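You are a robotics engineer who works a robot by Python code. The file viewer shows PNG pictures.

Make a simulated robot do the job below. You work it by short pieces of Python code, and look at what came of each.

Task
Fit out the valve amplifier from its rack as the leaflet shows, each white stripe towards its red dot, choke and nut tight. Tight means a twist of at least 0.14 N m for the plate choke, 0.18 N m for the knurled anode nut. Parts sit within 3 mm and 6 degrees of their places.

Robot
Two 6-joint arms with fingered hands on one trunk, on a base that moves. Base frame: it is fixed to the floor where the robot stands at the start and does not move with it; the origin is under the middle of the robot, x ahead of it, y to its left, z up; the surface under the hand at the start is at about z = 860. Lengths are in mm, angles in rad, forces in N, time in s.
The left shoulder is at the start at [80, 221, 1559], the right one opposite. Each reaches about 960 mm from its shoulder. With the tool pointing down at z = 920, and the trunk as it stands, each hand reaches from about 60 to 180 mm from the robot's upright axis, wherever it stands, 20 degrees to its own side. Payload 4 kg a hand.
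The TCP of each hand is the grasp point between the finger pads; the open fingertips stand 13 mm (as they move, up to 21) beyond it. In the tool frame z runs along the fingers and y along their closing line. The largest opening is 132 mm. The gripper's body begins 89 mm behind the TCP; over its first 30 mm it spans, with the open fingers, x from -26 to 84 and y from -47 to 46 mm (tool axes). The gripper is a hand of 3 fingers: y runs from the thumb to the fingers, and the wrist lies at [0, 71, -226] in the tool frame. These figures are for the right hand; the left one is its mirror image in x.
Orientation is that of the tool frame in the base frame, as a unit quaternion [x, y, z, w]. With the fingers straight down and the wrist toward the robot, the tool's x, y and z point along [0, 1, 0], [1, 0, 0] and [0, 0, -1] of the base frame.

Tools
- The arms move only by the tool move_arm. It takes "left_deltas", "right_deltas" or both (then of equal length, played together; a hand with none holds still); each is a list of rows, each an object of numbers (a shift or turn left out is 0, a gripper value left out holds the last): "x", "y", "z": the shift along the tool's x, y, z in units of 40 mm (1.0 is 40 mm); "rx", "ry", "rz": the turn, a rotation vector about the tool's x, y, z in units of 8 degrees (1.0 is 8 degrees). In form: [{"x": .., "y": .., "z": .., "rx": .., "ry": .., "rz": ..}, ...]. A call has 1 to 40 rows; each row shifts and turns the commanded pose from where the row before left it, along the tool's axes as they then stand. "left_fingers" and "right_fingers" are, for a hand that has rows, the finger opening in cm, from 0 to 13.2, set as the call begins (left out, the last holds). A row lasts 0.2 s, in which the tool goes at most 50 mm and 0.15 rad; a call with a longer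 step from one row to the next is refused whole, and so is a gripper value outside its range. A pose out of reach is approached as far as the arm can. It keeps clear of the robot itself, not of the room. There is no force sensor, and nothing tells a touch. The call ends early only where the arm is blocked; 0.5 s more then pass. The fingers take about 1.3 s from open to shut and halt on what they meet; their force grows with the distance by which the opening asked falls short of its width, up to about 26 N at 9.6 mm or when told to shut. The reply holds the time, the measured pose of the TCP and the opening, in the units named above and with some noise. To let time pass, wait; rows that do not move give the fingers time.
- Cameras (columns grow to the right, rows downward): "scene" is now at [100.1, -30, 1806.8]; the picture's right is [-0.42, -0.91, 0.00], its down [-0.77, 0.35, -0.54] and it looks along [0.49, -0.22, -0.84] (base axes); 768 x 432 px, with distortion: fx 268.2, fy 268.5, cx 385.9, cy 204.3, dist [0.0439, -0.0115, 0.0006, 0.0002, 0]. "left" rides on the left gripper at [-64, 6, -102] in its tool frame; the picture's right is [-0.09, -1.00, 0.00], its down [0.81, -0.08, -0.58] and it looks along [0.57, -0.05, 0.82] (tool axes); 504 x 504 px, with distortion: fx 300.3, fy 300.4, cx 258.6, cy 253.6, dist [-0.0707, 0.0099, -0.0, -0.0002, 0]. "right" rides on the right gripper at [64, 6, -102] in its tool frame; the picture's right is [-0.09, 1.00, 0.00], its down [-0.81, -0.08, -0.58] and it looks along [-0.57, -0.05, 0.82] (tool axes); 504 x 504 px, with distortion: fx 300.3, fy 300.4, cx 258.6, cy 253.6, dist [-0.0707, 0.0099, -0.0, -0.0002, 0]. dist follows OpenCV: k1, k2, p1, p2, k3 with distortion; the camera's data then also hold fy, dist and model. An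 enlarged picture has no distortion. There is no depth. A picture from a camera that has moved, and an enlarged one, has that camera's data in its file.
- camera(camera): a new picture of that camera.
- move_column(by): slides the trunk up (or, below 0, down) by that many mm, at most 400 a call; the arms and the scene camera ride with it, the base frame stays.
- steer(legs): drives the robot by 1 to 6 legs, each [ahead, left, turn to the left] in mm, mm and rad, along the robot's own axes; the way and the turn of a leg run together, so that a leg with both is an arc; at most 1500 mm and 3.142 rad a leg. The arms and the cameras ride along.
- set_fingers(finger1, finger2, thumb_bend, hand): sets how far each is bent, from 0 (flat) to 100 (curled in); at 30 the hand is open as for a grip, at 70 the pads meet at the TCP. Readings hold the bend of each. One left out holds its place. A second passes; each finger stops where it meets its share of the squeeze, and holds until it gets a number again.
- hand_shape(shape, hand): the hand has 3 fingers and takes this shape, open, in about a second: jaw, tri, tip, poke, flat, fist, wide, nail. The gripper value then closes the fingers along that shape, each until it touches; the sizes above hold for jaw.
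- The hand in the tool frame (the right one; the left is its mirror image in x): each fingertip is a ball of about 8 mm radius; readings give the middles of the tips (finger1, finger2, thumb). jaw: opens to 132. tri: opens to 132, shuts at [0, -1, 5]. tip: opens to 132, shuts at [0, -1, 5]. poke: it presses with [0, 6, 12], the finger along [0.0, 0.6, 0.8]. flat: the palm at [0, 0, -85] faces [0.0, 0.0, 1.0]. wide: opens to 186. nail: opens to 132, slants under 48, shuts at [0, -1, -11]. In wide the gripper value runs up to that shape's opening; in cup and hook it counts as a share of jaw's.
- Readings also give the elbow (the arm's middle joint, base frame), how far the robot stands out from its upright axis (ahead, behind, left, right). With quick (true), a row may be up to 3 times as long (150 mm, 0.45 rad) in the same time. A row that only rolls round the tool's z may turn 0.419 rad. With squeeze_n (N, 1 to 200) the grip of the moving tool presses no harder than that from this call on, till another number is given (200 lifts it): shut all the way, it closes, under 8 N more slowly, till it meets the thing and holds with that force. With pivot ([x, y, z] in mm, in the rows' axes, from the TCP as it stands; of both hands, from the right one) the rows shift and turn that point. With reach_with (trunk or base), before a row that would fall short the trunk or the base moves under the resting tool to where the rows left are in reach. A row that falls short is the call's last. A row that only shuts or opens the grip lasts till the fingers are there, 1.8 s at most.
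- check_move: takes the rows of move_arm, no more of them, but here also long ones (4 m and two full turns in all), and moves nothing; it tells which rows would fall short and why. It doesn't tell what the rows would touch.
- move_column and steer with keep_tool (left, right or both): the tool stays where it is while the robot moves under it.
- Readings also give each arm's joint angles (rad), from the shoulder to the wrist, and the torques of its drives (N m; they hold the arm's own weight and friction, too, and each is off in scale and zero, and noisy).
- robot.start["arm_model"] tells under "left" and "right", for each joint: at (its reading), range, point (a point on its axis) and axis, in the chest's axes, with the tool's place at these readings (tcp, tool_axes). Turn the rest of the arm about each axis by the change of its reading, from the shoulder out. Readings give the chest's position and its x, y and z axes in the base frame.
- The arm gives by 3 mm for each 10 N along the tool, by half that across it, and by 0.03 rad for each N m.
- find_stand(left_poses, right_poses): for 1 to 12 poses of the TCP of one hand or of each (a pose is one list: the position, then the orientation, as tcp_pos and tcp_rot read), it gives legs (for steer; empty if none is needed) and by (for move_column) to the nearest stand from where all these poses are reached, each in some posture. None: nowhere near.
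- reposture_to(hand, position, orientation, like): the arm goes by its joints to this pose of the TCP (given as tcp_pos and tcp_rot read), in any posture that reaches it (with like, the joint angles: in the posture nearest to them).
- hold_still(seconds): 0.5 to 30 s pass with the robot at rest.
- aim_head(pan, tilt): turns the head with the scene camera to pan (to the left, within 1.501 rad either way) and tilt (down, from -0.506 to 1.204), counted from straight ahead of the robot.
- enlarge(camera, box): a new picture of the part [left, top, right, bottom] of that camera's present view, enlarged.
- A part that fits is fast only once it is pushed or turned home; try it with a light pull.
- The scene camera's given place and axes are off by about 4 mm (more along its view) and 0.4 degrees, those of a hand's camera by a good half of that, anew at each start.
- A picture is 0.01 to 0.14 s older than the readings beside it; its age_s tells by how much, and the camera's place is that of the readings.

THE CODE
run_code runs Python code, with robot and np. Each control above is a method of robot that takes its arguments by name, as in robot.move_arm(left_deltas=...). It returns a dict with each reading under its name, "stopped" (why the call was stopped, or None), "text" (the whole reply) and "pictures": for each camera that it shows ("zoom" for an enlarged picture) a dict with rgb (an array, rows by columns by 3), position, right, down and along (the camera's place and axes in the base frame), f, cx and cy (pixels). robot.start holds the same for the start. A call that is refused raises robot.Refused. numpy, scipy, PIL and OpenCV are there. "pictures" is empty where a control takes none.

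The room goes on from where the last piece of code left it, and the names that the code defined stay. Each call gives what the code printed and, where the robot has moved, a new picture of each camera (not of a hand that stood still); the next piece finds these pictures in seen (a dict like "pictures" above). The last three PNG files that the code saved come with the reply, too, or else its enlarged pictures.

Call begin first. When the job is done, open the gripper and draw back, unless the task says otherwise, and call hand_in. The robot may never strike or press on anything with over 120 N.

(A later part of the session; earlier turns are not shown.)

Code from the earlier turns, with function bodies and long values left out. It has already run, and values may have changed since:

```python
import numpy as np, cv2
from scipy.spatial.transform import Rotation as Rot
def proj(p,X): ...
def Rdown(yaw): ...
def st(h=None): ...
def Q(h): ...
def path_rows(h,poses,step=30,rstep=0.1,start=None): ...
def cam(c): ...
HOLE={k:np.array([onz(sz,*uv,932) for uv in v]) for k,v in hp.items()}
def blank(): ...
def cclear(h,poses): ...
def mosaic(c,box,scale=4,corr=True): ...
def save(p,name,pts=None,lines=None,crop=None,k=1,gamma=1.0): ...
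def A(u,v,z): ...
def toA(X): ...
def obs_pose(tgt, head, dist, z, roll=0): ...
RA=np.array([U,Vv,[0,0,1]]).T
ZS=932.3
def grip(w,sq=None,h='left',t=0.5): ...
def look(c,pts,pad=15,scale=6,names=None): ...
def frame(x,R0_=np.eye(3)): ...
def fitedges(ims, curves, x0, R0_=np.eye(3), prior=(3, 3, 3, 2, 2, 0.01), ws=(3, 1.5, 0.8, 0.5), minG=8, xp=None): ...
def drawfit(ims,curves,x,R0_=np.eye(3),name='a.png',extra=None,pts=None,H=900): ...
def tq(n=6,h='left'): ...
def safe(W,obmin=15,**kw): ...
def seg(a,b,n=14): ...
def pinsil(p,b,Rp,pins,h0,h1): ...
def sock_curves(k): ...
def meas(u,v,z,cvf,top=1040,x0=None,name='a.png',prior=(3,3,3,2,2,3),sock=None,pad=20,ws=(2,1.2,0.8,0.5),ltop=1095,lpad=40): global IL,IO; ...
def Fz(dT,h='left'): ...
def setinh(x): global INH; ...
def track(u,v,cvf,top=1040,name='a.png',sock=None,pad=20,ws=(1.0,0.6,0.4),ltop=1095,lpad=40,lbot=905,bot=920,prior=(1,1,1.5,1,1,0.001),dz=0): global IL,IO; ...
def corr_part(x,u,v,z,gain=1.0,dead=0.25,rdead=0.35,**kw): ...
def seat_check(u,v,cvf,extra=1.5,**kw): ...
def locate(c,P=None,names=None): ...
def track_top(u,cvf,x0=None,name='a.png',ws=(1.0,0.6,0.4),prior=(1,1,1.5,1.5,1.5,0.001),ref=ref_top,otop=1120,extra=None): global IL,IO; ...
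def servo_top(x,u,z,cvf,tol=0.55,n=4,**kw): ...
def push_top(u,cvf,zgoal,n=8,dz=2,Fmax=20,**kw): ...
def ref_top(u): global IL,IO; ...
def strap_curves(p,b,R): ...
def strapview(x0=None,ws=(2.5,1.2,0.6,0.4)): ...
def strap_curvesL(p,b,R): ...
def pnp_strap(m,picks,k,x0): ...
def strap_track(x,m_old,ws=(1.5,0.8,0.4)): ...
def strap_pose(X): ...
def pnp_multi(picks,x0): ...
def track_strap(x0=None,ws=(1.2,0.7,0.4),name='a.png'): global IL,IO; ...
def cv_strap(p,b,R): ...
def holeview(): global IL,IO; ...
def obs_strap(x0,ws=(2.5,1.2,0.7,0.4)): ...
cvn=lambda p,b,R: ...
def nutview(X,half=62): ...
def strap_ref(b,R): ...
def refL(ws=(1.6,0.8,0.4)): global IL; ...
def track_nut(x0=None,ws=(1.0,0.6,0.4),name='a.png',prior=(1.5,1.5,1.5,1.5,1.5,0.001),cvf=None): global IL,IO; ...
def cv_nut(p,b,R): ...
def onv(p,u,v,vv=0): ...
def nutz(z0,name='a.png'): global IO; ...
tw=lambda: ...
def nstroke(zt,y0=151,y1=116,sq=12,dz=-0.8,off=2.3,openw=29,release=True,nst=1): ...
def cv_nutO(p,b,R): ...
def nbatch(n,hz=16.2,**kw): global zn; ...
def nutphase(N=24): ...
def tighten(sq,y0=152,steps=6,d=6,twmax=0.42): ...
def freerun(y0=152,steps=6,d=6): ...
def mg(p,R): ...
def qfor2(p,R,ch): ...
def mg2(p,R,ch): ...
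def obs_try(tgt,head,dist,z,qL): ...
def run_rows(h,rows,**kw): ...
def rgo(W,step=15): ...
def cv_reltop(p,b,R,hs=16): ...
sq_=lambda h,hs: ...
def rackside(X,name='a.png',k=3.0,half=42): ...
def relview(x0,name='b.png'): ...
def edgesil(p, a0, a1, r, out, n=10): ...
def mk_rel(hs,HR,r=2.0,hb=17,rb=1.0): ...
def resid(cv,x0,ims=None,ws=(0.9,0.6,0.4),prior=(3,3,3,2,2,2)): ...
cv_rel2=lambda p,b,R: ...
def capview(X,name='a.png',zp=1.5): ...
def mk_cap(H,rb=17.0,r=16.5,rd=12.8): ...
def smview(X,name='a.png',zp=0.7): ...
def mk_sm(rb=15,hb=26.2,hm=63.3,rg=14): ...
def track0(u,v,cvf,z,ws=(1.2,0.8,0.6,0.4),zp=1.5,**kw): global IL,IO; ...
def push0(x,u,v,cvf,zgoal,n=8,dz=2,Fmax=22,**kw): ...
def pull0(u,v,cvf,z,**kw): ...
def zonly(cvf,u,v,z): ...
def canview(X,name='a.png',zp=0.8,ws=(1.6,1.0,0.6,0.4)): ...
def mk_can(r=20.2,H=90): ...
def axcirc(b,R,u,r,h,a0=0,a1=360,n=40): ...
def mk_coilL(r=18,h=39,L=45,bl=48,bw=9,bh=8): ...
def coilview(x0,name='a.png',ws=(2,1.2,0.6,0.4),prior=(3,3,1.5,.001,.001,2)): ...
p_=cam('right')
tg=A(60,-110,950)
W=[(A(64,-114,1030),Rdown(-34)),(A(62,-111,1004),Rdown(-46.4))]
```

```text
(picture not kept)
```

```python
W=[(A(64,-114,1030),Rdown(-34)),(A(62,-111,1006),Rdown(-46.4))]
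safe(W); st()
pr_=look('right',[A(0,-110,920),A(120,-110,920),A(0,-110,1030),A(120,-110,1030)],15,1)
print(type(pr_))
pl_=cam('left')
import PIL.Image as I
I.fromarray(pr_['rgb'][::-1,::-1]).save('a.png')
z=robot.enlarge(camera='left',box=[140,0,420,280]); I.fromarray(z['pictures']['zoom']['rgb']).save('b.png')
```

```text
{'leaf': 370, 'wall': 402, 'z': 984, 'arm': 59, 'heldz': 951, 'ob': 20, 'err': np.float64(0.0), 'margin': 0.08}
left p [ 125.4 -535.7 1006.5] y [ 0.689 -0.725 -0.001] z [ 0.004  0.006 -1.   ] w 37.3 q [-0.84, 0.557, 0.0, 0.974, 0.578, -1.936, 1.026]
right p [ -11.7 -505.2  983.9] y [ 0.142  0.988 -0.059] z [ 0.628 -0.136 -0.766] w 131.9 q [1.236, -0.668, 0.0, 2.019, 1.021, -1.012, 2.541]
base [46.4, -99.1, -0.897] chest [45.4, -101.8, 1583.7] t 2178.5 stopped None
locate right 8 ['coil', 'd_coil', 'd_relay', 'd_small', 'd_v1', 'd_v2'] err 0.06 [-1.3  0.2 -0.7  0.8  1.   1.2]
<class 'dict'>
at 2178 s; pictures: scene, left, a.png, b.png
```

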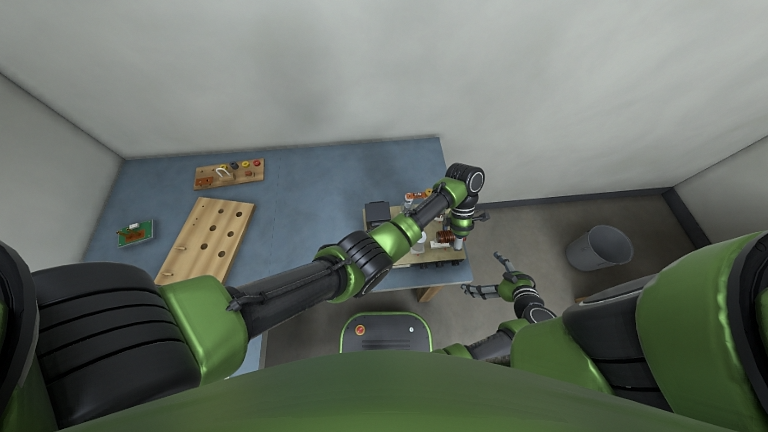

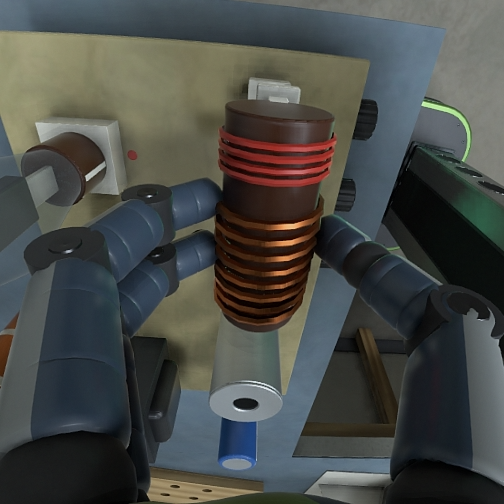

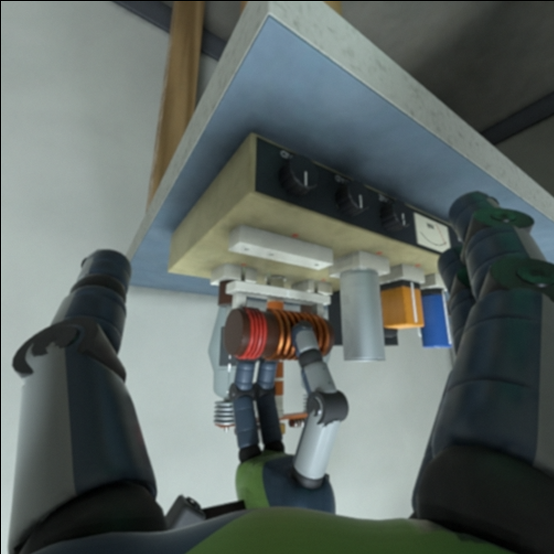

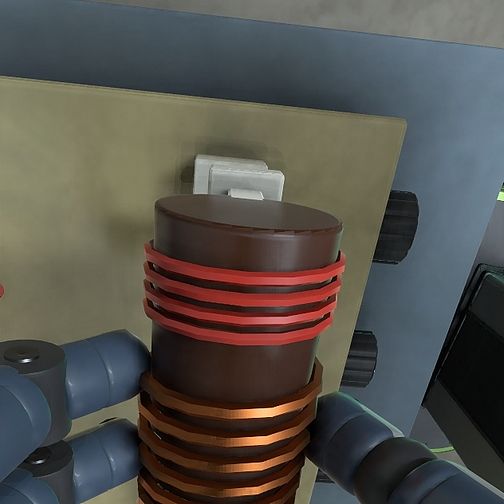

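```python
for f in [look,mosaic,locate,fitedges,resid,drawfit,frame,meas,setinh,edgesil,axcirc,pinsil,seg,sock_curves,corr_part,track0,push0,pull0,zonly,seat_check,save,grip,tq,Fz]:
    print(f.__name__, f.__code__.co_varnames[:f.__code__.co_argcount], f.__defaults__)
pr_=look('right',[A(10,-110,920),A(110,-110,920),A(10,-110,1025),A(110,-110,1025)],15)
I.fromarray(pr_['rgb']).save('a.png'); print(pr_['rgb'].shape,pr_.keys())
```

```text
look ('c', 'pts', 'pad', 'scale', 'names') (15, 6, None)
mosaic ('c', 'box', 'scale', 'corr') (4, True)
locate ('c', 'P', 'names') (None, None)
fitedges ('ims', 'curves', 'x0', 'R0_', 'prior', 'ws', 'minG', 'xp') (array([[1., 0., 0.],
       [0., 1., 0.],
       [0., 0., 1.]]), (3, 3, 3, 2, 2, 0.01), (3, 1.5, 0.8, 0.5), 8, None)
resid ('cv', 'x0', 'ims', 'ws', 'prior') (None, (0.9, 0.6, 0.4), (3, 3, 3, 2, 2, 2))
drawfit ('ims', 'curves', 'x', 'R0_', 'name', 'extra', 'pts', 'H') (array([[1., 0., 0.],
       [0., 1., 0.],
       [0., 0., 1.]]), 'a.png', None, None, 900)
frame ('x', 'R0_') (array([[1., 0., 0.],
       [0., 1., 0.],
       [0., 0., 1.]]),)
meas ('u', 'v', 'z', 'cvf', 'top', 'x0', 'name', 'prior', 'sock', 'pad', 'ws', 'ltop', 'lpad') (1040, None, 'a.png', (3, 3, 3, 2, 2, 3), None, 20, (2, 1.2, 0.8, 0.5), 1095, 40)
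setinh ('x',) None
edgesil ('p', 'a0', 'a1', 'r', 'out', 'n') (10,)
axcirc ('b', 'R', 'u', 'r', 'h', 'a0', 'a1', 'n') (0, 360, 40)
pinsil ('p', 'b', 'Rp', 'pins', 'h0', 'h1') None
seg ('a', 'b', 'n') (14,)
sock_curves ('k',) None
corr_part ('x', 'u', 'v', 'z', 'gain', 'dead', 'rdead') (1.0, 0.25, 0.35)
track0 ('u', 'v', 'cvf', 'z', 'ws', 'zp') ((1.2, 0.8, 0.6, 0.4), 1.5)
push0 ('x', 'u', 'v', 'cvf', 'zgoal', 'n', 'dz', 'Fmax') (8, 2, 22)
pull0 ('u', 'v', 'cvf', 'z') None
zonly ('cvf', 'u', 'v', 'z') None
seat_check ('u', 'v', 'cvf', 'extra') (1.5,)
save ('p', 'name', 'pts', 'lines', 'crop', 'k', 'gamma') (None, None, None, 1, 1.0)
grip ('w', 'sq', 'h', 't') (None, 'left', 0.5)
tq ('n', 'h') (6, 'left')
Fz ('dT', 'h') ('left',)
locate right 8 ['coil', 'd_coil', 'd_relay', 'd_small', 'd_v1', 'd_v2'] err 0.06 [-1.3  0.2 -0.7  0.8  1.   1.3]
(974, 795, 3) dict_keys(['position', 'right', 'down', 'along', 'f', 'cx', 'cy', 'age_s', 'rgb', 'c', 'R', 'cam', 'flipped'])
at 2178 s; pictures: a.png
```

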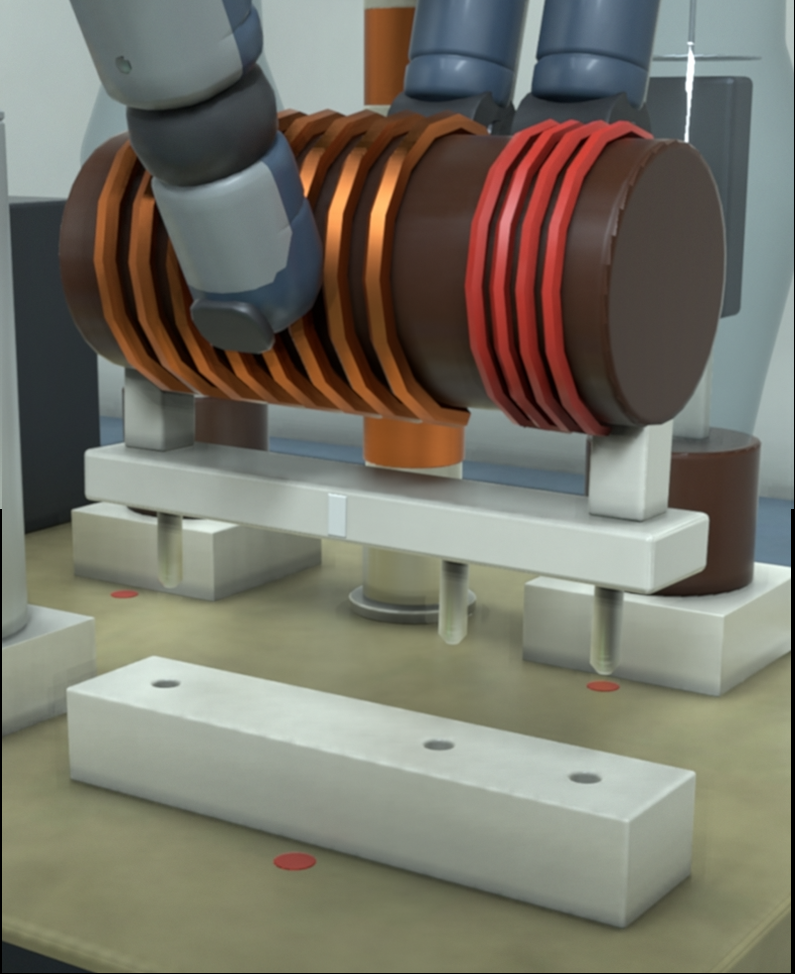

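```python
def mk_coil(pins=True,pr=1.6,bl=48,bw=9,bh=8,r=18,h=39,L=45,ph=(-3,-9.5)):
    cl=mk_coilL(r,h,L,bl,bw,bh)
    def cv(p,b,R):
        if p['cam']=='left': return cl(p,b,R)
        P_=lambda u,v,hh=0:b+R@[u,v,hh]; U,V,Z=R.T
        c=[edgesil(p,P_(-18,bw-1,bh-1),P_(26,bw-1,bh-1),1,Z,14),
           edgesil(p,P_(-bl+1,-bw+1,1.5),P_(-bl+1,-bw+1,bh-1.5),1,-U,6),
           edgesil(p,P_(bl-1,bw-1,1.5),P_(bl-1,bw-1,bh-1.5),1,U,6),
           axcirc(b,R,L-0.2,r-0.3,h,-100,100,24),
           edgesil(p,P_(16,0,h),P_(22,0,h),r,Z,5),edgesil(p,P_(16,0,h),P_(22,0,h),r,-Z,5)]
        if pins:
            c+=[edgesil(p,P_(-44,-bw+1,1),P_(44,-bw+1,1),1,-Z,24)]
            for u in(-38,14,38):
                c+=[edgesil(p,P_(u,0,ph[0]),P_(u,0,ph[1]),pr,s*U,6) for s in(1,-1)]
        return c
    return cv
cv_co=mk_coil()
import dis
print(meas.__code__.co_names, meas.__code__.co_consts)
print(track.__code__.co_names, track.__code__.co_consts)
print(axcirc(np.zeros(3),np.eye(3),0,1,0,0,270,4))
x=meas(62,-111,963,cv_co,top=1025,sock='coil',pad=62,ltop=1025,lpad=62,prior=(3,3,3,2,2,2))
print(x)
```

```text
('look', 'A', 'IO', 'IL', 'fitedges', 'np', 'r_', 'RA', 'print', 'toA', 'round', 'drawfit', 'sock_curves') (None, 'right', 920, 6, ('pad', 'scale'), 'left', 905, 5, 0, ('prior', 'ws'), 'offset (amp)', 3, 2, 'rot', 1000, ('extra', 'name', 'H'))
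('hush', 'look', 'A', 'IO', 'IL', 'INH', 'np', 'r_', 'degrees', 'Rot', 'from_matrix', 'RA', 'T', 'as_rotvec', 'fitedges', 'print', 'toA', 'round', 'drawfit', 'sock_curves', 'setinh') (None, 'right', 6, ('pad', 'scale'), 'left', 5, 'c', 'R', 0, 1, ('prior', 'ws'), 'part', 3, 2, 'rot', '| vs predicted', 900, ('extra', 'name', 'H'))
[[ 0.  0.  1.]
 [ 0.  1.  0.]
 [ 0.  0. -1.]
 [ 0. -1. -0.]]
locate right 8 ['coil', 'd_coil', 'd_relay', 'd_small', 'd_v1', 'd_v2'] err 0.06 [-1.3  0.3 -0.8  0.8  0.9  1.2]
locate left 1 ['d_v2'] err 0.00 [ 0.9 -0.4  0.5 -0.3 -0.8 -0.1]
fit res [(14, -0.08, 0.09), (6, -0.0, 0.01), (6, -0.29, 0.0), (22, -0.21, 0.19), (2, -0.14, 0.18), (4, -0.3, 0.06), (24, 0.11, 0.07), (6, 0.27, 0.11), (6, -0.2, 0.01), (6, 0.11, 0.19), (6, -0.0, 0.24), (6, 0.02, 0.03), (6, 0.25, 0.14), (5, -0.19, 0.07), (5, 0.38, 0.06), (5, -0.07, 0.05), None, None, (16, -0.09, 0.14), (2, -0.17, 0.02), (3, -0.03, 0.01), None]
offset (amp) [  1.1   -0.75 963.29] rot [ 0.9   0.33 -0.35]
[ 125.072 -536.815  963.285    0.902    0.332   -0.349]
at 2178 s; pictures: a.png
```

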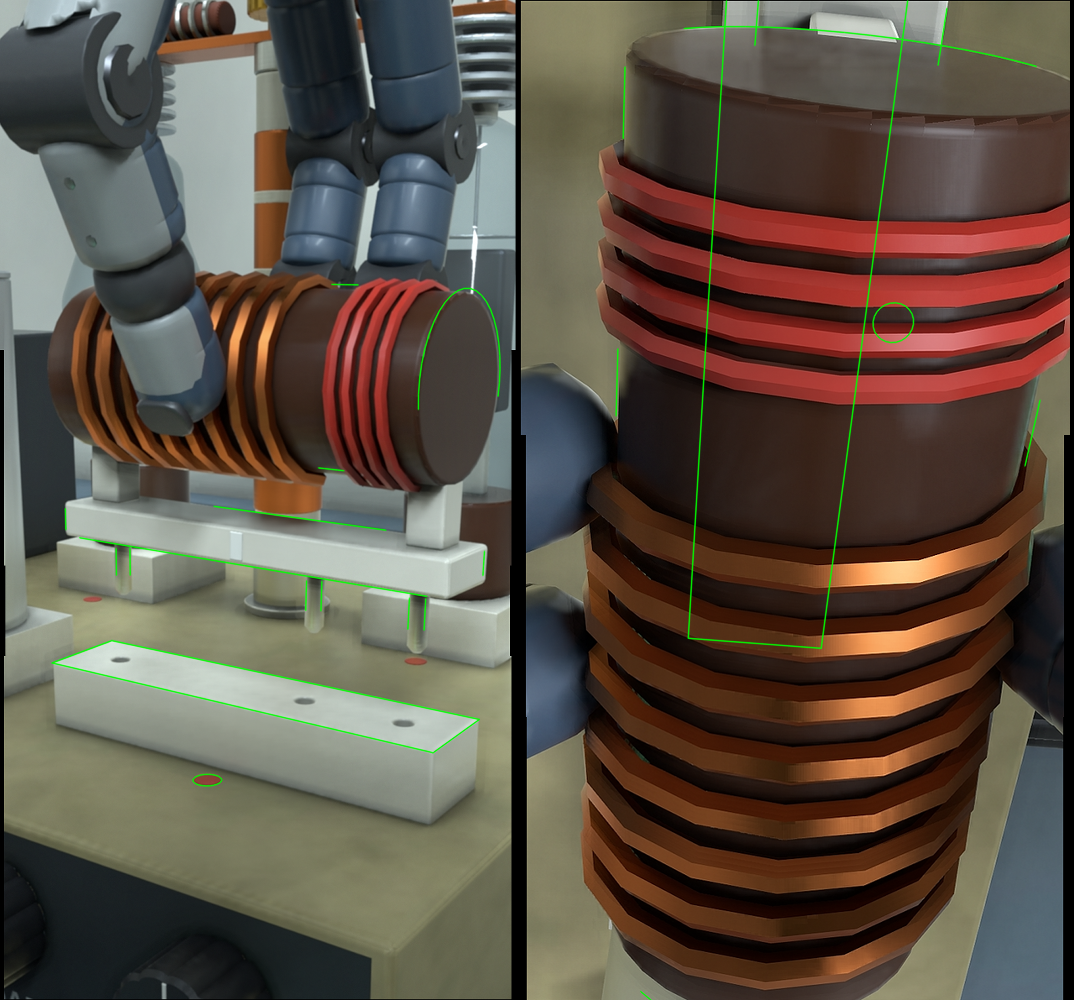

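```python
def lview(scale=5):
    return look('left',[A(128,-140,925),A(128,-80,925),A(110,-135,1030),A(110,-85,1030),A(10,-135,1020),A(10,-85,1020)],10,scale)
IL=lview()
print(IL['rgb'].shape)
print(sock_curves('coil')[0][:3], len(sock_curves('coil')))
drawfit([IL],cv_co,x,RA,'a.png',extra=sock_curves('coil')+sock_curves('v2'),H=1100)
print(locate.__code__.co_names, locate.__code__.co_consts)
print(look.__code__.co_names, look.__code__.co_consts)
```

```text
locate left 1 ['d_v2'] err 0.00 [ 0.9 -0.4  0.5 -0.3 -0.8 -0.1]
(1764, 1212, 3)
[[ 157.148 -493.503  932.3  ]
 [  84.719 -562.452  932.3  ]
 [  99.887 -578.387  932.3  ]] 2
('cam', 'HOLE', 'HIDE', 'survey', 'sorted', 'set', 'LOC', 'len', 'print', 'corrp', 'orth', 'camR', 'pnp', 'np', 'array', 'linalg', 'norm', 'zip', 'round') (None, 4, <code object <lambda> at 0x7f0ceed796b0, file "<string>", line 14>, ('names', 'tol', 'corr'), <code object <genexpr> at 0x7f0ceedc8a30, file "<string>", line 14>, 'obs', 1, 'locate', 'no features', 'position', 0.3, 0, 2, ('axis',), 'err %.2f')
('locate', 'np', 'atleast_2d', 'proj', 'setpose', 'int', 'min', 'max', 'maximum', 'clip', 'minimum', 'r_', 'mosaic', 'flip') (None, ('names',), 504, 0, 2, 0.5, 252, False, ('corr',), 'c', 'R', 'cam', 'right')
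at 2178 s; pictures: a.png
```

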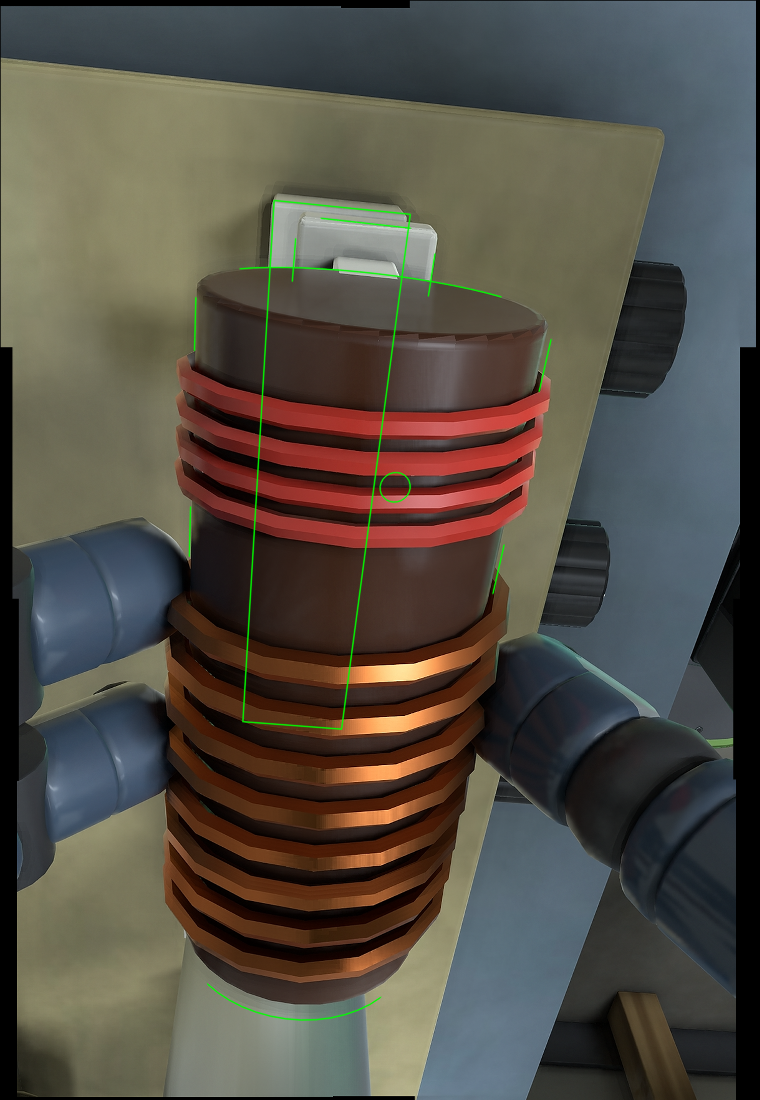

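```python
def rview(top=1025,scale=6):
    return look('right',[A(10,-110,918),A(112,-110,918),A(10,-110,top),A(112,-110,top)],14,scale)
IO=rview()
for L,r in [(45,18),(44,18),(44,17.7),(43.5,17.7)]:
    cv=mk_coil(L=L,r=r)
    out=fitedges([IO,IL],cv,x,RA,prior=(3,3,3,2,2,2),ws=(2,1.2,0.8,0.5))
    xx=out[0] if isinstance(out,tuple) else out
    print(L,r,toA(xx[:3]).round(2),xx[3:].round(2))
drawfit([IO,IL],cv,xx,RA,'a.png',extra=sock_curves('coil'),H=1100)
```

```text
locate right 8 ['coil', 'd_coil', 'd_relay', 'd_small', 'd_v1', 'd_v2'] err 0.06 [-1.3  0.3 -0.7  0.8  1.   1.1]
fit res [(14, -0.09, 0.09), (6, 0.01, 0.02), (6, -0.28, 0.0), (22, -0.19, 0.2), (2, -0.17, 0.19), (4, -0.34, 0.09), (24, 0.12, 0.06), (6, 0.26, 0.09), (6, -0.19, 0.09), (6, 0.13, 0.17), (6, -0.06, 0.23), (6, -0.03, 0.15), (6, 0.29, 0.1), (5, -0.1, 0.01), (5, 0.32, 0.18), (5, -0.06, 0.07), (2, 0.08, 0.06), (2, -0.4, 0.02), (16, -0.1, 0.14), (3, -0.18, 0.01), (3, -0.07, 0.01), (6, 0.01, 0.13)]
45 18 [  63.16 -111.78  963.29] [ 0.76  0.28 -0.24]
fit res [(14, 0.0, 0.09), (6, -0.01, 0.0), (6, 0.05, 0.0), (23, -0.18, 0.19), (3, 0.07, 0.24), (4, -0.3, 0.09), (23, 0.1, 0.11), (6, 0.28, 0.14), (6, -0.16, 0.04), (6, 0.02, 0.16), (6, -0.06, 0.19), (6, 0.03, 0.08), (6, 0.01, 0.12), (5, -0.0, 0.03), (2, 0.1, 0.01), (5, -0.17, 0.08), (5, 0.45, 0.18), (2, -0.14, 0.16), (16, 0.05, 0.15), (3, -0.07, 0.01), (3, 0.04, 0.01), (6, -0.1, 0.11)]
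44 18 [  63.81 -112.3   963.41] [1.37 0.27 0.19]
fit res [(14, 0.04, 0.07), (6, 0.02, 0.0), (6, 0.06, 0.0), (24, -0.07, 0.22), (5, -0.23, 0.3), (2, -0.16, 0.14), (24, 0.05, 0.11), (6, 0.29, 0.14), (6, -0.16, 0.05), (6, 0.03, 0.16), (6, -0.05, 0.19), (6, 0.04, 0.08), (6, 0.02, 0.12), (5, 0.04, 0.02), (5, 0.07, 0.11), (5, -0.12, 0.08), (5, 0.2, 0.09), (3, -0.16, 0.26), (16, 0.12, 0.15), (3, -0.09, 0.01), (3, 0.04, 0.01), (6, -0.09, 0.11)]
44 17.7 [  63.81 -112.3   963.41] [1.6  0.6  0.16]
fit res [(14, 0.12, 0.07), (6, 0.03, 0.01), (6, 0.29, 0.0), (24, -0.09, 0.21), (5, -0.28, 0.26), (1, 0.19, 0.0), (24, 0.06, 0.11), (6, 0.26, 0.13), (6, -0.18, 0.04), (6, -0.07, 0.16), (6, -0.01, 0.09), (6, -0.09, 0.04), (6, -0.02, 0.1), (5, 0.05, 0.15), (5, 0.04, 0.07), (5, -0.14, 0.07), (5, 0.15, 0.09), (14, -0.31, 0.12), (16, 0.24, 0.15), (3, 0.06, 0.01), (3, 0.17, 0.01), (6, -0.28, 0.28)]
43.5 17.7 [  64.15 -112.59  963.44] [1.91 0.78 0.31]
at 2178 s; pictures: a.png
```

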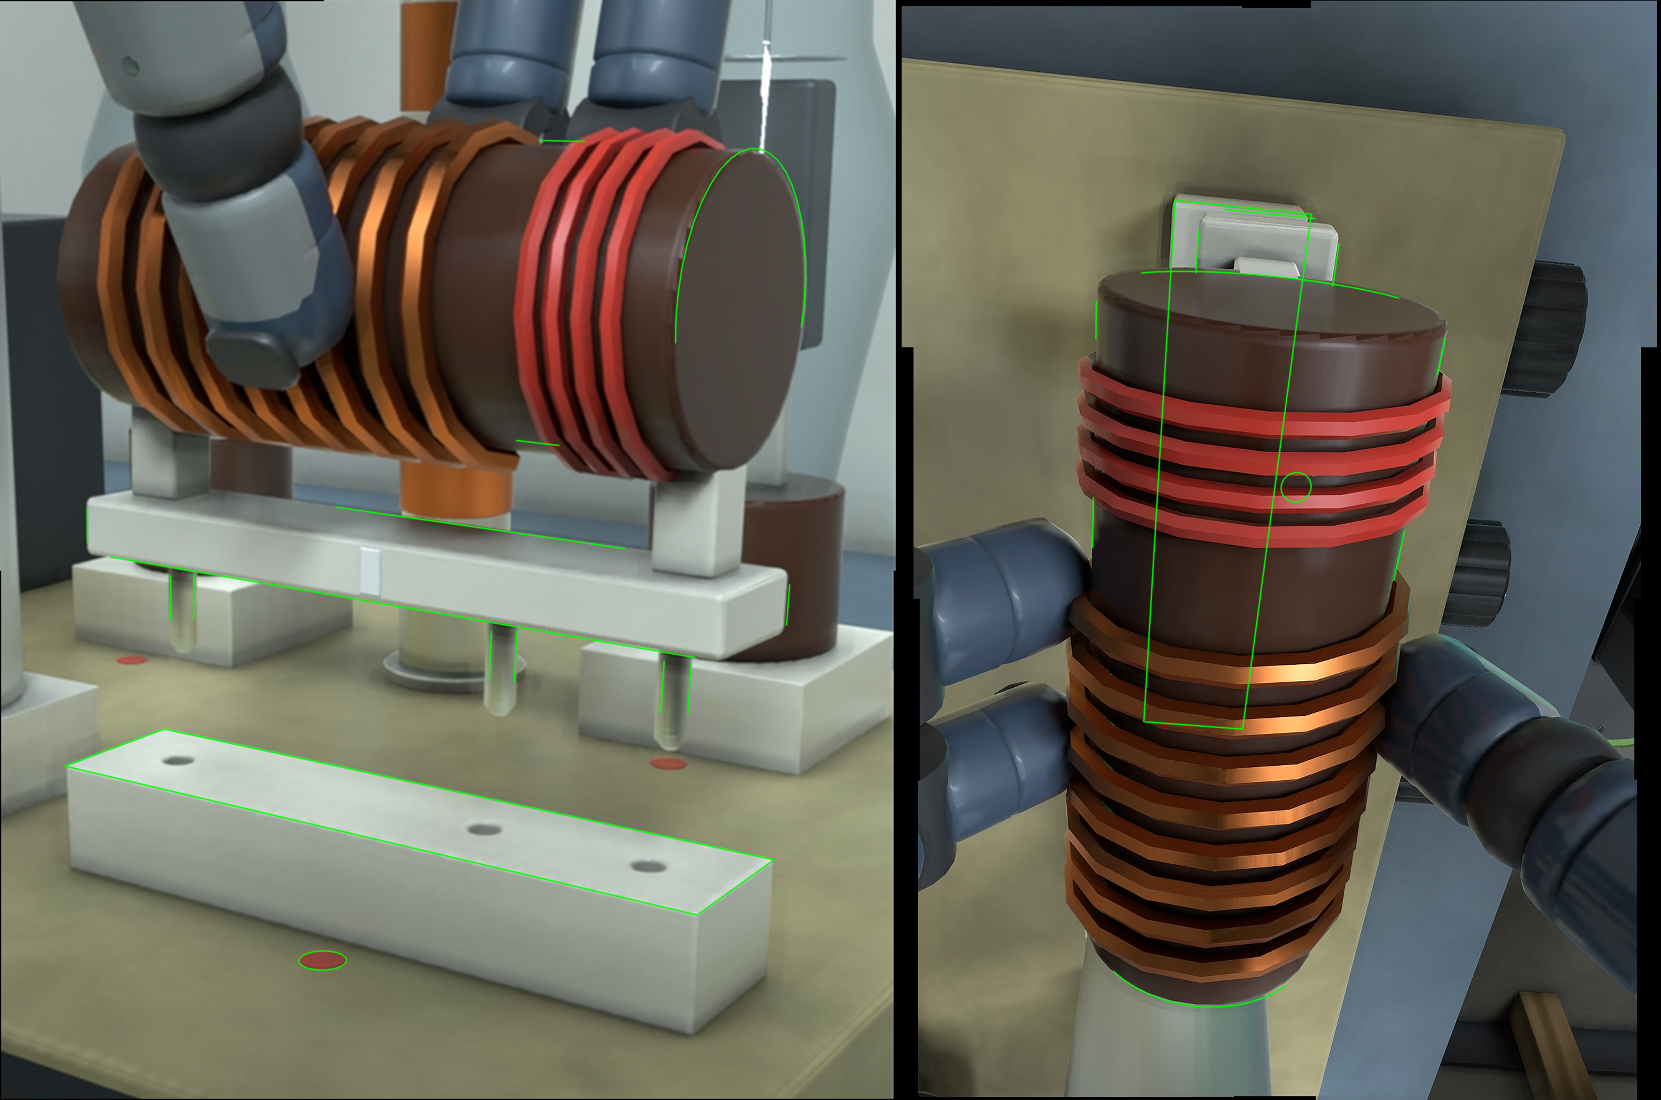

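```python
def mk_coil2(pins=True,pr=1.75,bl=48,bw=9,bh=8,r=17.8,h=39,ph=(-3,-9.5)):
    def cv(p,b,R):
        P_=lambda u,v,hh=0:b+R@[u,v,hh]; U,V,Z=R.T
        if p['cam']=='left':
            return [edgesil(p,P_(16,0,h),P_(22,0,h),r,s*V,5) for s in(1,-1)]+[edgesil(p,P_(38.5,0,h),P_(42,0,h),r,s*V,5) for s in(1,-1)]+[edgesil(p,P_(bl-6,s*(bw-1),bh-1),P_(bl-2,s*(bw-1),bh-1),1,s*V,5) for s in(1,-1)]+[edgesil(p,P_(bl-1,-7,1),P_(bl-1,-3,1),1,U,5)]
        c=[edgesil(p,P_(-18,bw-1,bh-1),P_(26,bw-1,bh-1),1,Z,14),
           edgesil(p,P_(-bl+1,-bw+1,1.5),P_(-bl+1,-bw+1,bh-1.5),1,-U,6),
           edgesil(p,P_(bl-1,bw-1,1.5),P_(bl-1,bw-1,bh-1.5),1,U,6)]
        if pins:
            c+=[edgesil(p,P_(-44,-bw+1,1),P_(44,-bw+1,1),1,-Z,24)]
            for u in(-38,14,38):
                c+=[edgesil(p,P_(u,0,ph[0]),P_(u,0,ph[1]),pr,s*U,6) for s in(1,-1)]
        return c
    return cv
cv_co=mk_coil2()
xx=fitedges([IO,IL],cv_co,x,RA,prior=(3,3,3,2,2,2),ws=(1.0,0.6,0.4))
xx=xx[0] if isinstance(xx,tuple) else xx
print(toA(xx[:3]).round(2),xx[3:].round(2))
b,Rp=frame(xx,RA)
pts=[b+Rp@[u,v,0] for u in(40,54) for v in(-14,18)]
drawfit([IL],cv_co,xx,RA,'a.png',extra=sock_curves('coil'),pts=pts,H=600)
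q=proj(IL,np.array(pts)); print(q)
x0_,y0_=q.min(0).astype(int)-10; x1_,y1_=q.max(0).astype(int)+10
I.fromarray(IL['rgb'][y0_-30:y1_,x0_:x1_]).resize(((x1_-x0_)*3,(y1_-y0_+30)*3),I.BICUBIC).save('b.png')
```

```text
fit res [(14, -0.02, 0.07), (6, 0.02, 0.0), (6, 0.01, 0.0), (24, 0.02, 0.15), (6, 0.19, 0.14), (6, -0.07, 0.04), (6, -0.03, 0.15), (6, -0.12, 0.18), (6, -0.02, 0.04), (6, 0.13, 0.12), (5, -0.13, 0.02), (5, 0.13, 0.01), (5, -0.25, 0.05), (5, 0.08, 0.11), (5, -0.07, 0.01), (5, 0.07, 0.0), (5, 0.07, 0.1)]
[  63.77 -112.28  963.46] [1.59 0.7  0.11]
[[738.835 470.19 ]
 [368.038 432.908]
 [770.258 279.633]
 [375.173 238.702]]
at 2178 s; pictures: a.png, b.png
```

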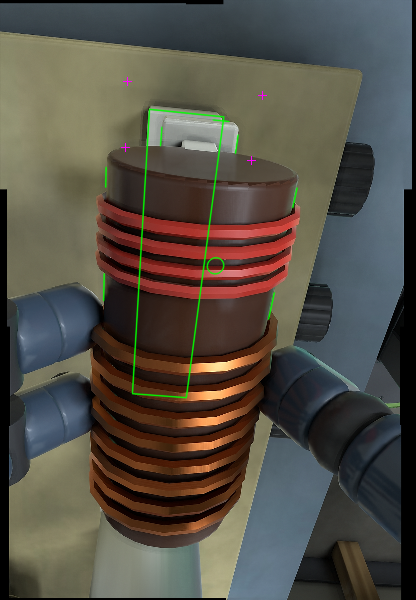

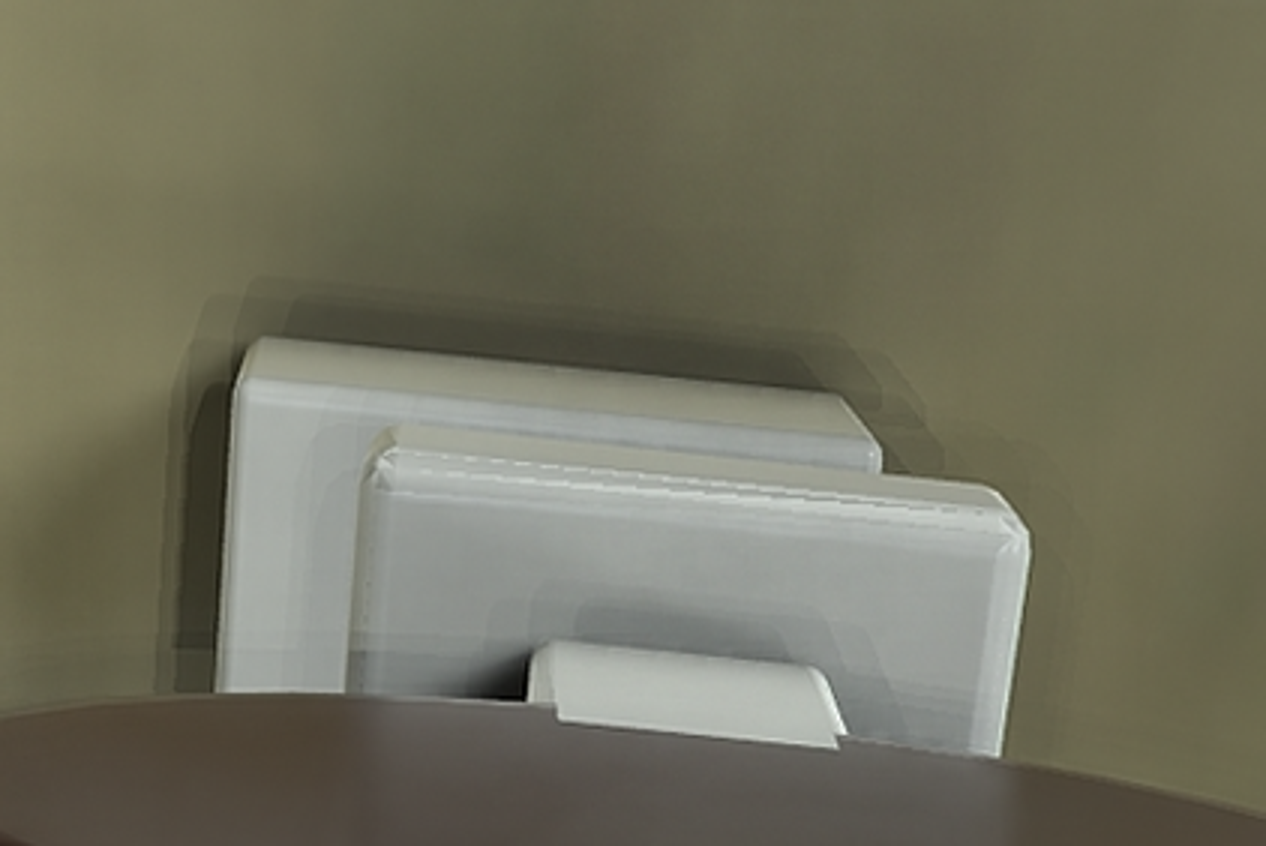

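```python
def camRR(p): return np.column_stack([p['right'],p['down'],p['along']])
print(np.abs(camRR(IL)-IL['R']).max(), IL['c']-IL['position'])
def setinhC(x):
    global INHC
    b,Rp=frame(x,RA); Rc=IL['R']; INHC=(Rc.T@(b-IL['c']),Rc.T@Rp)
def trackC(cvf=None,prior=(1,1,1.5,1,1,1),ws=(1.0,0.6,0.4),top=1010,name='a.png',H=900):
    global IO,IL
    cvf=cvf or cv_co
    IO=rview(top); IL=lview()
    b=IL['c']+IL['R']@INHC[0]; Rp=IL['R']@INHC[1]
    x0=np.r_[b,np.degrees(Rot.from_matrix(RA.T@Rp).as_rotvec())]
    x=fitedges([IO,IL],cvf,x0,RA,prior=prior,ws=ws)
    print('part',toA(x[:3]).round(2),'rot',x[3:].round(2),'| vs predicted',(RA.T@(x[:3]-x0[:3])).round(2),(x[3:]-x0[3:]).round(2))
    drawfit([IO,IL],cvf,x,RA,name,extra=sock_curves('coil'),H=H); setinhC(x)
    return x
b,Rp=frame(xx,RA); print(np.degrees(Rot.from_matrix(RA.T@Rp).as_rotvec()), xx[3:])
setinhC(xx)
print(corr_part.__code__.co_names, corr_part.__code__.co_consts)
corr_part(xx,60,-110,951)
x=trackC(); st()
```

```text
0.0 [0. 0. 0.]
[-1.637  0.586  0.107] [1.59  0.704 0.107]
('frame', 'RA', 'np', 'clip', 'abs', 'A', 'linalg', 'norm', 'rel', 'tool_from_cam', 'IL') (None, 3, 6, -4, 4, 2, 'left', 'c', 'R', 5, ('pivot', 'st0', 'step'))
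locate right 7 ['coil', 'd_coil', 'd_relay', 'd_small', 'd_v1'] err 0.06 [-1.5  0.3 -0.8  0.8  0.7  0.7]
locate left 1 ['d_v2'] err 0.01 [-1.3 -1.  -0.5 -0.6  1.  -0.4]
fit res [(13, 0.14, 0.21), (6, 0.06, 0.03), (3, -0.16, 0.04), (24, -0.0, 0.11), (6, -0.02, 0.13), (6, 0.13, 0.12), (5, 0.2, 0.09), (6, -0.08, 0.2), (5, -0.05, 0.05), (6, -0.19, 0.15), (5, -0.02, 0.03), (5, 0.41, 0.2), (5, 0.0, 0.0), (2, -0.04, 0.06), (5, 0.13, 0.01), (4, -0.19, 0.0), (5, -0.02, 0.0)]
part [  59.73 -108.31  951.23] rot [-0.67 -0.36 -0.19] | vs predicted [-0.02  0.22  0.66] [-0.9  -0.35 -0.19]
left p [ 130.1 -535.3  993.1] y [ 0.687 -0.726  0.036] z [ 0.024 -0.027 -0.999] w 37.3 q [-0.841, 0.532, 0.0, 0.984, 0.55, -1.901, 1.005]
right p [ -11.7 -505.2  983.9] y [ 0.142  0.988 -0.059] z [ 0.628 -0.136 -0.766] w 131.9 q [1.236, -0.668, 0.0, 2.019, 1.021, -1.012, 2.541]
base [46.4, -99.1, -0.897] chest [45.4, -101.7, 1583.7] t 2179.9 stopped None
at 2180 s; pictures: scene, left, a.png
```

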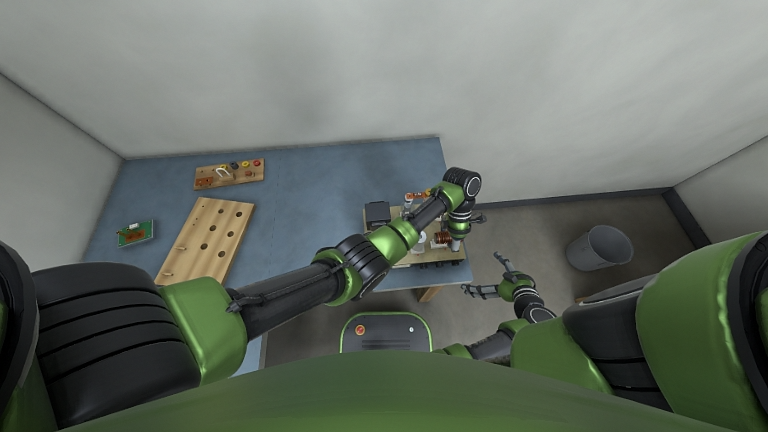

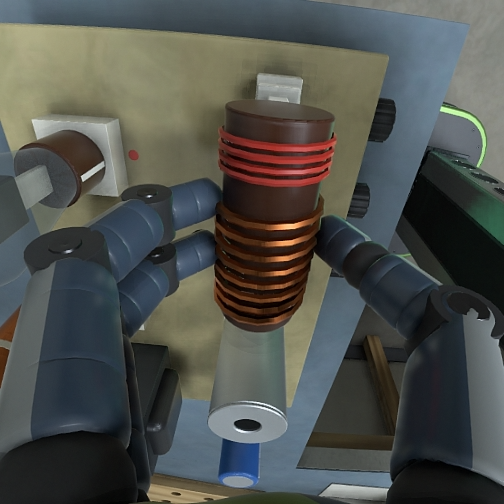

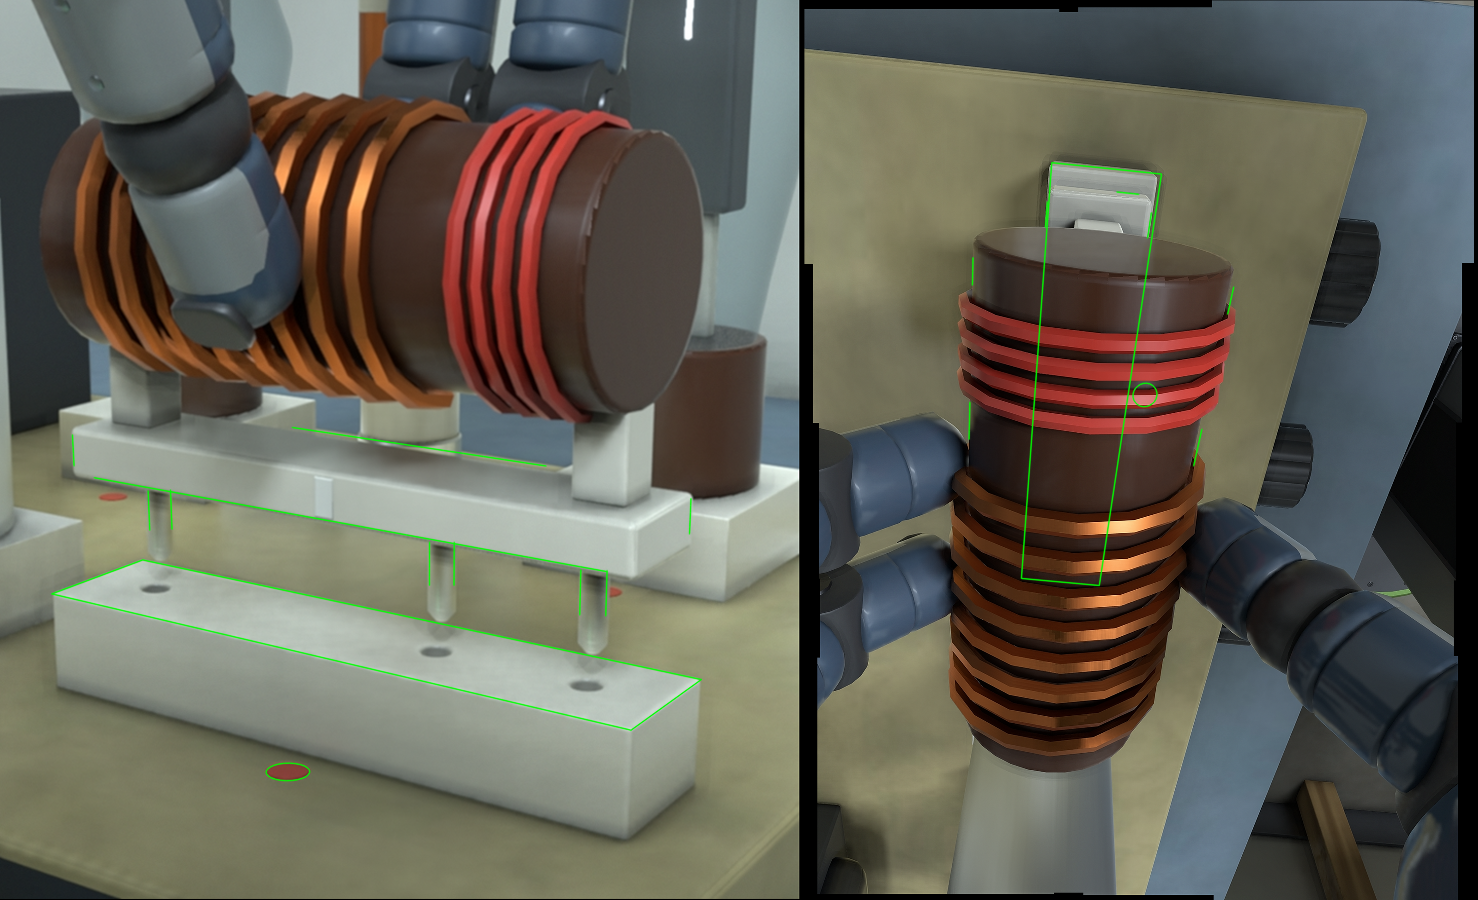

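```python
print({k:(np.round(toA(np.array(v)),2) if np.size(v)==3 else np.shape(v)) for k,v in HOLE.items()})
def cv_sockend(p,b,R):
    P_=lambda u,v,hh=0:b+R@[u,v,hh]
    return [seg(P_(50,-9,0),P_(50,9,0),10),seg(P_(49,-11,0),P_(46,-11,0),5),seg(P_(49,11,0),P_(46,11,0),5),seg(P_(50,-8,-HS),P_(50,8,-HS),10)]
HS=14
xs=fitedges([IL],cv_sockend,np.r_[A(60,-110,ZS),0,0,0],RA,prior=(1,1,0.001,0.001,0.001,0.001),ws=(1.0,0.6,0.4))
print(toA(xs[:3]))
b,Rp=frame(x,RA)
pts=[A(u,v,ZS) for u in(100,116) for v in(-125,-95)]
q=proj(IL,np.array(pts)); x0_,y0_=q.min(0).astype(int); x1_,y1_=q.max(0).astype(int)
import cv2
k=3
im=cv2.resize(IL['rgb'][y0_:y1_,x0_:x1_],None,fx=k,fy=k,interpolation=cv2.INTER_CUBIC)
for c,col in [(cc,(255,0,0)) for cc in cv_sockend(IL,A(60,-110,ZS),RA)]+[(cc,(0,255,0)) for cc in cv_co(IL,b,Rp)]:
    qq=(proj(IL,np.array(c))-[x0_,y0_]+0.5)*k-0.5
    cv2.polylines(im,[np.round(qq*16).astype(np.int32)],False,col,1,cv2.LINE_AA,4)
I.fromarray(im).save('b.png')
```

```text
{'v1': (4, 3), 'v2': (4, 3), 'cap': (2, 3), 'relay': (3, 3), 'coil': (3, 3), 'small': (5, 3), 'd_v1': array([[-60. , -27. , 916.5]]), 'd_v2': array([[ 60. , -27. , 916.5]]), 'd_cap': array([[-173. , -137. ,  916.5]]), 'd_relay': array([[-107. , -137. ,  916.5]]), 'd_small': array([[ -37. , -139. ,  916.5]]), 'd_coil': array([[  60. , -127. ,  916.5]])}
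fit res [(10, -0.0, 0.01), (5, -0.09, 0.05), (5, 0.09, 0.06), None]
[  60.357 -109.441  932.3  ]
at 2180 s; pictures: b.png
```

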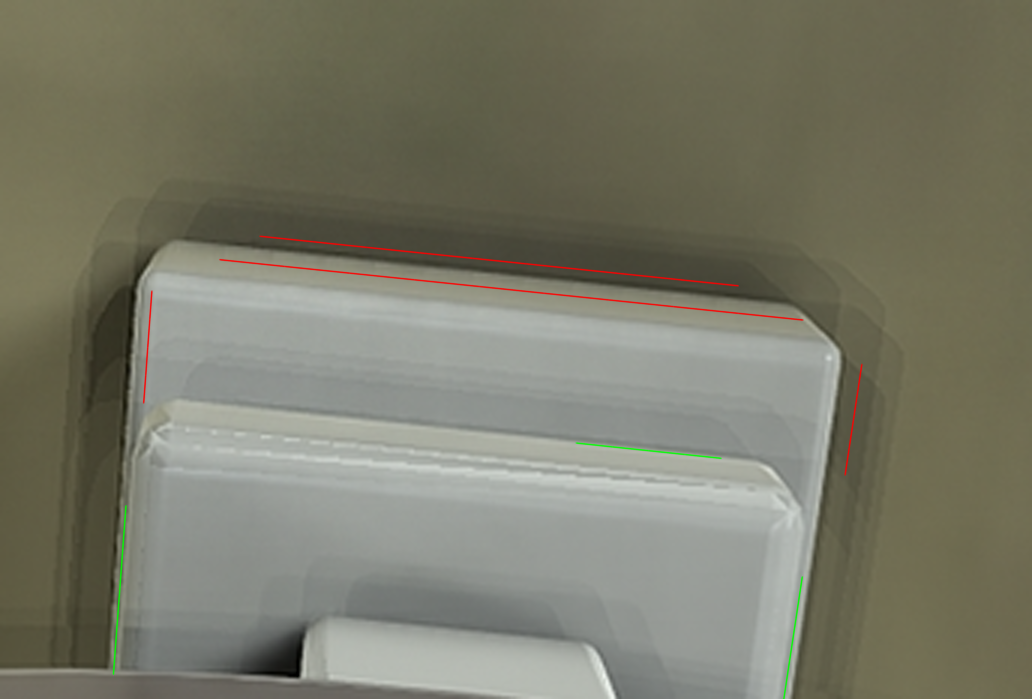

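```python
HS=16
def cv_sockend(p,b,R):
    P_=lambda u,v,hh=0:b+R@[u,v,hh]
    return [seg(P_(49.3,-11,-0.2),P_(47.5,-11,-0.2),5),seg(P_(49.3,11,-0.2),P_(47.5,11,-0.2),5),seg(P_(50,-8,-HS),P_(50,8,-HS),10)]
def lview2():
    p=lview()
    xs=fitedges([p],cv_sockend,np.r_[A(60,-110,ZS),0,0,0],RA,prior=(1.5,1.5,0.001,0.001,0.001,0.001),ws=(1.2,0.8,0.5))
    d=xs[:3]-A(60,-110,ZS); print('left cam socket offset',(RA.T@d).round(2))
    p['c']=p['c']-d; p['position']=p['c']
    return p
def trackC(cvf=None,prior=(1,1,1.5,1,1,1),ws=(1.0,0.6,0.4),top=1010,name='a.png',H=900):
    global IO,IL
    cvf=cvf or cv_co
    IO=rview(top); IL=lview2()
    b=IL['c']+IL['R']@INHC[0]; Rp=IL['R']@INHC[1]
    x0=np.r_[b,np.degrees(Rot.from_matrix(Rp@RA.T).as_rotvec())]
    x=fitedges([IO,IL],cvf,x0,RA,prior=prior,ws=ws)
    print('part',toA(x[:3]).round(2),'rot(amp)',(RA.T@x[3:]).round(2),'| vs predicted',(RA.T@(x[:3]-x0[:3])).round(2),(RA.T@(x[3:]-x0[3:])).round(2))
    drawfit([IO,IL],cvf,x,RA,name,extra=sock_curves('coil'),H=H); setinhC(x)
    return x
setinhC(x)
x=trackC(); x=trackC()
```

```text
locate right 7 ['coil', 'd_coil', 'd_relay', 'd_small', 'd_v1'] err 0.06 [-1.6  0.3 -0.8  0.8  0.7  0.8]
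locate left 1 ['d_v2'] err 0.01 [-1.3 -1.  -0.5 -0.6  1.  -0.4]
fit res [(5, -0.07, 0.0), (5, 0.07, 0.0), (10, -0.0, 0.01)]
left cam socket offset [-0.49  0.55 -0.  ]
fit res [(12, 0.17, 0.2), (6, 0.03, 0.03), (3, 0.03, 0.07), (24, -0.01, 0.09), (5, 0.04, 0.11), (6, 0.1, 0.12), (5, 0.15, 0.13), (6, -0.18, 0.19), (5, -0.14, 0.18), (6, -0.25, 0.19), (5, -0.01, 0.03), (2, 0.17, 0.18), (5, 0.02, 0.0), (2, 0.05, 0.06), (5, 0.12, 0.01), (4, -0.17, 0.0), (5, -0.06, 0.0)]
part [  60.2  -108.87  951.47] rot(amp) [ 0.79 -0.13 -0.17] | vs predicted [-0.02 -0.    0.23] [0.06 0.08 0.02]
locate right 7 ['coil', 'd_coil', 'd_relay', 'd_small', 'd_v1'] err 0.06 [-1.5  0.3 -0.8  0.8  0.7  0.8]
locate left 1 ['d_v2'] err 0.01 [-1.3 -1.  -0.5 -0.6  1.  -0.4]
fit res [(5, -0.07, 0.0), (5, 0.07, 0.0), (10, -0.0, 0.01)]
left cam socket offset [-0.49  0.55 -0.  ]
fit res [(12, 0.16, 0.19), (6, 0.02, 0.03), (3, 0.02, 0.06), (24, -0.01, 0.09), (5, 0.03, 0.11), (6, 0.1, 0.12), (5, 0.14, 0.13), (6, -0.19, 0.18), (5, -0.18, 0.19), (6, -0.26, 0.19), (5, -0.01, 0.03), (2, 0.17, 0.18), (5, 0.02, 0.0), (2, 0.05, 0.06), (5, 0.13, 0.01), (4, -0.16, 0.0), (5, -0.07, 0.0)]
part [  60.19 -108.87  951.46] rot(amp) [ 0.77 -0.11 -0.19] | vs predicted [-0.02 -0.   -0.01] [-0.02  0.01 -0.02]
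at 2180 s; pictures: a.png
```

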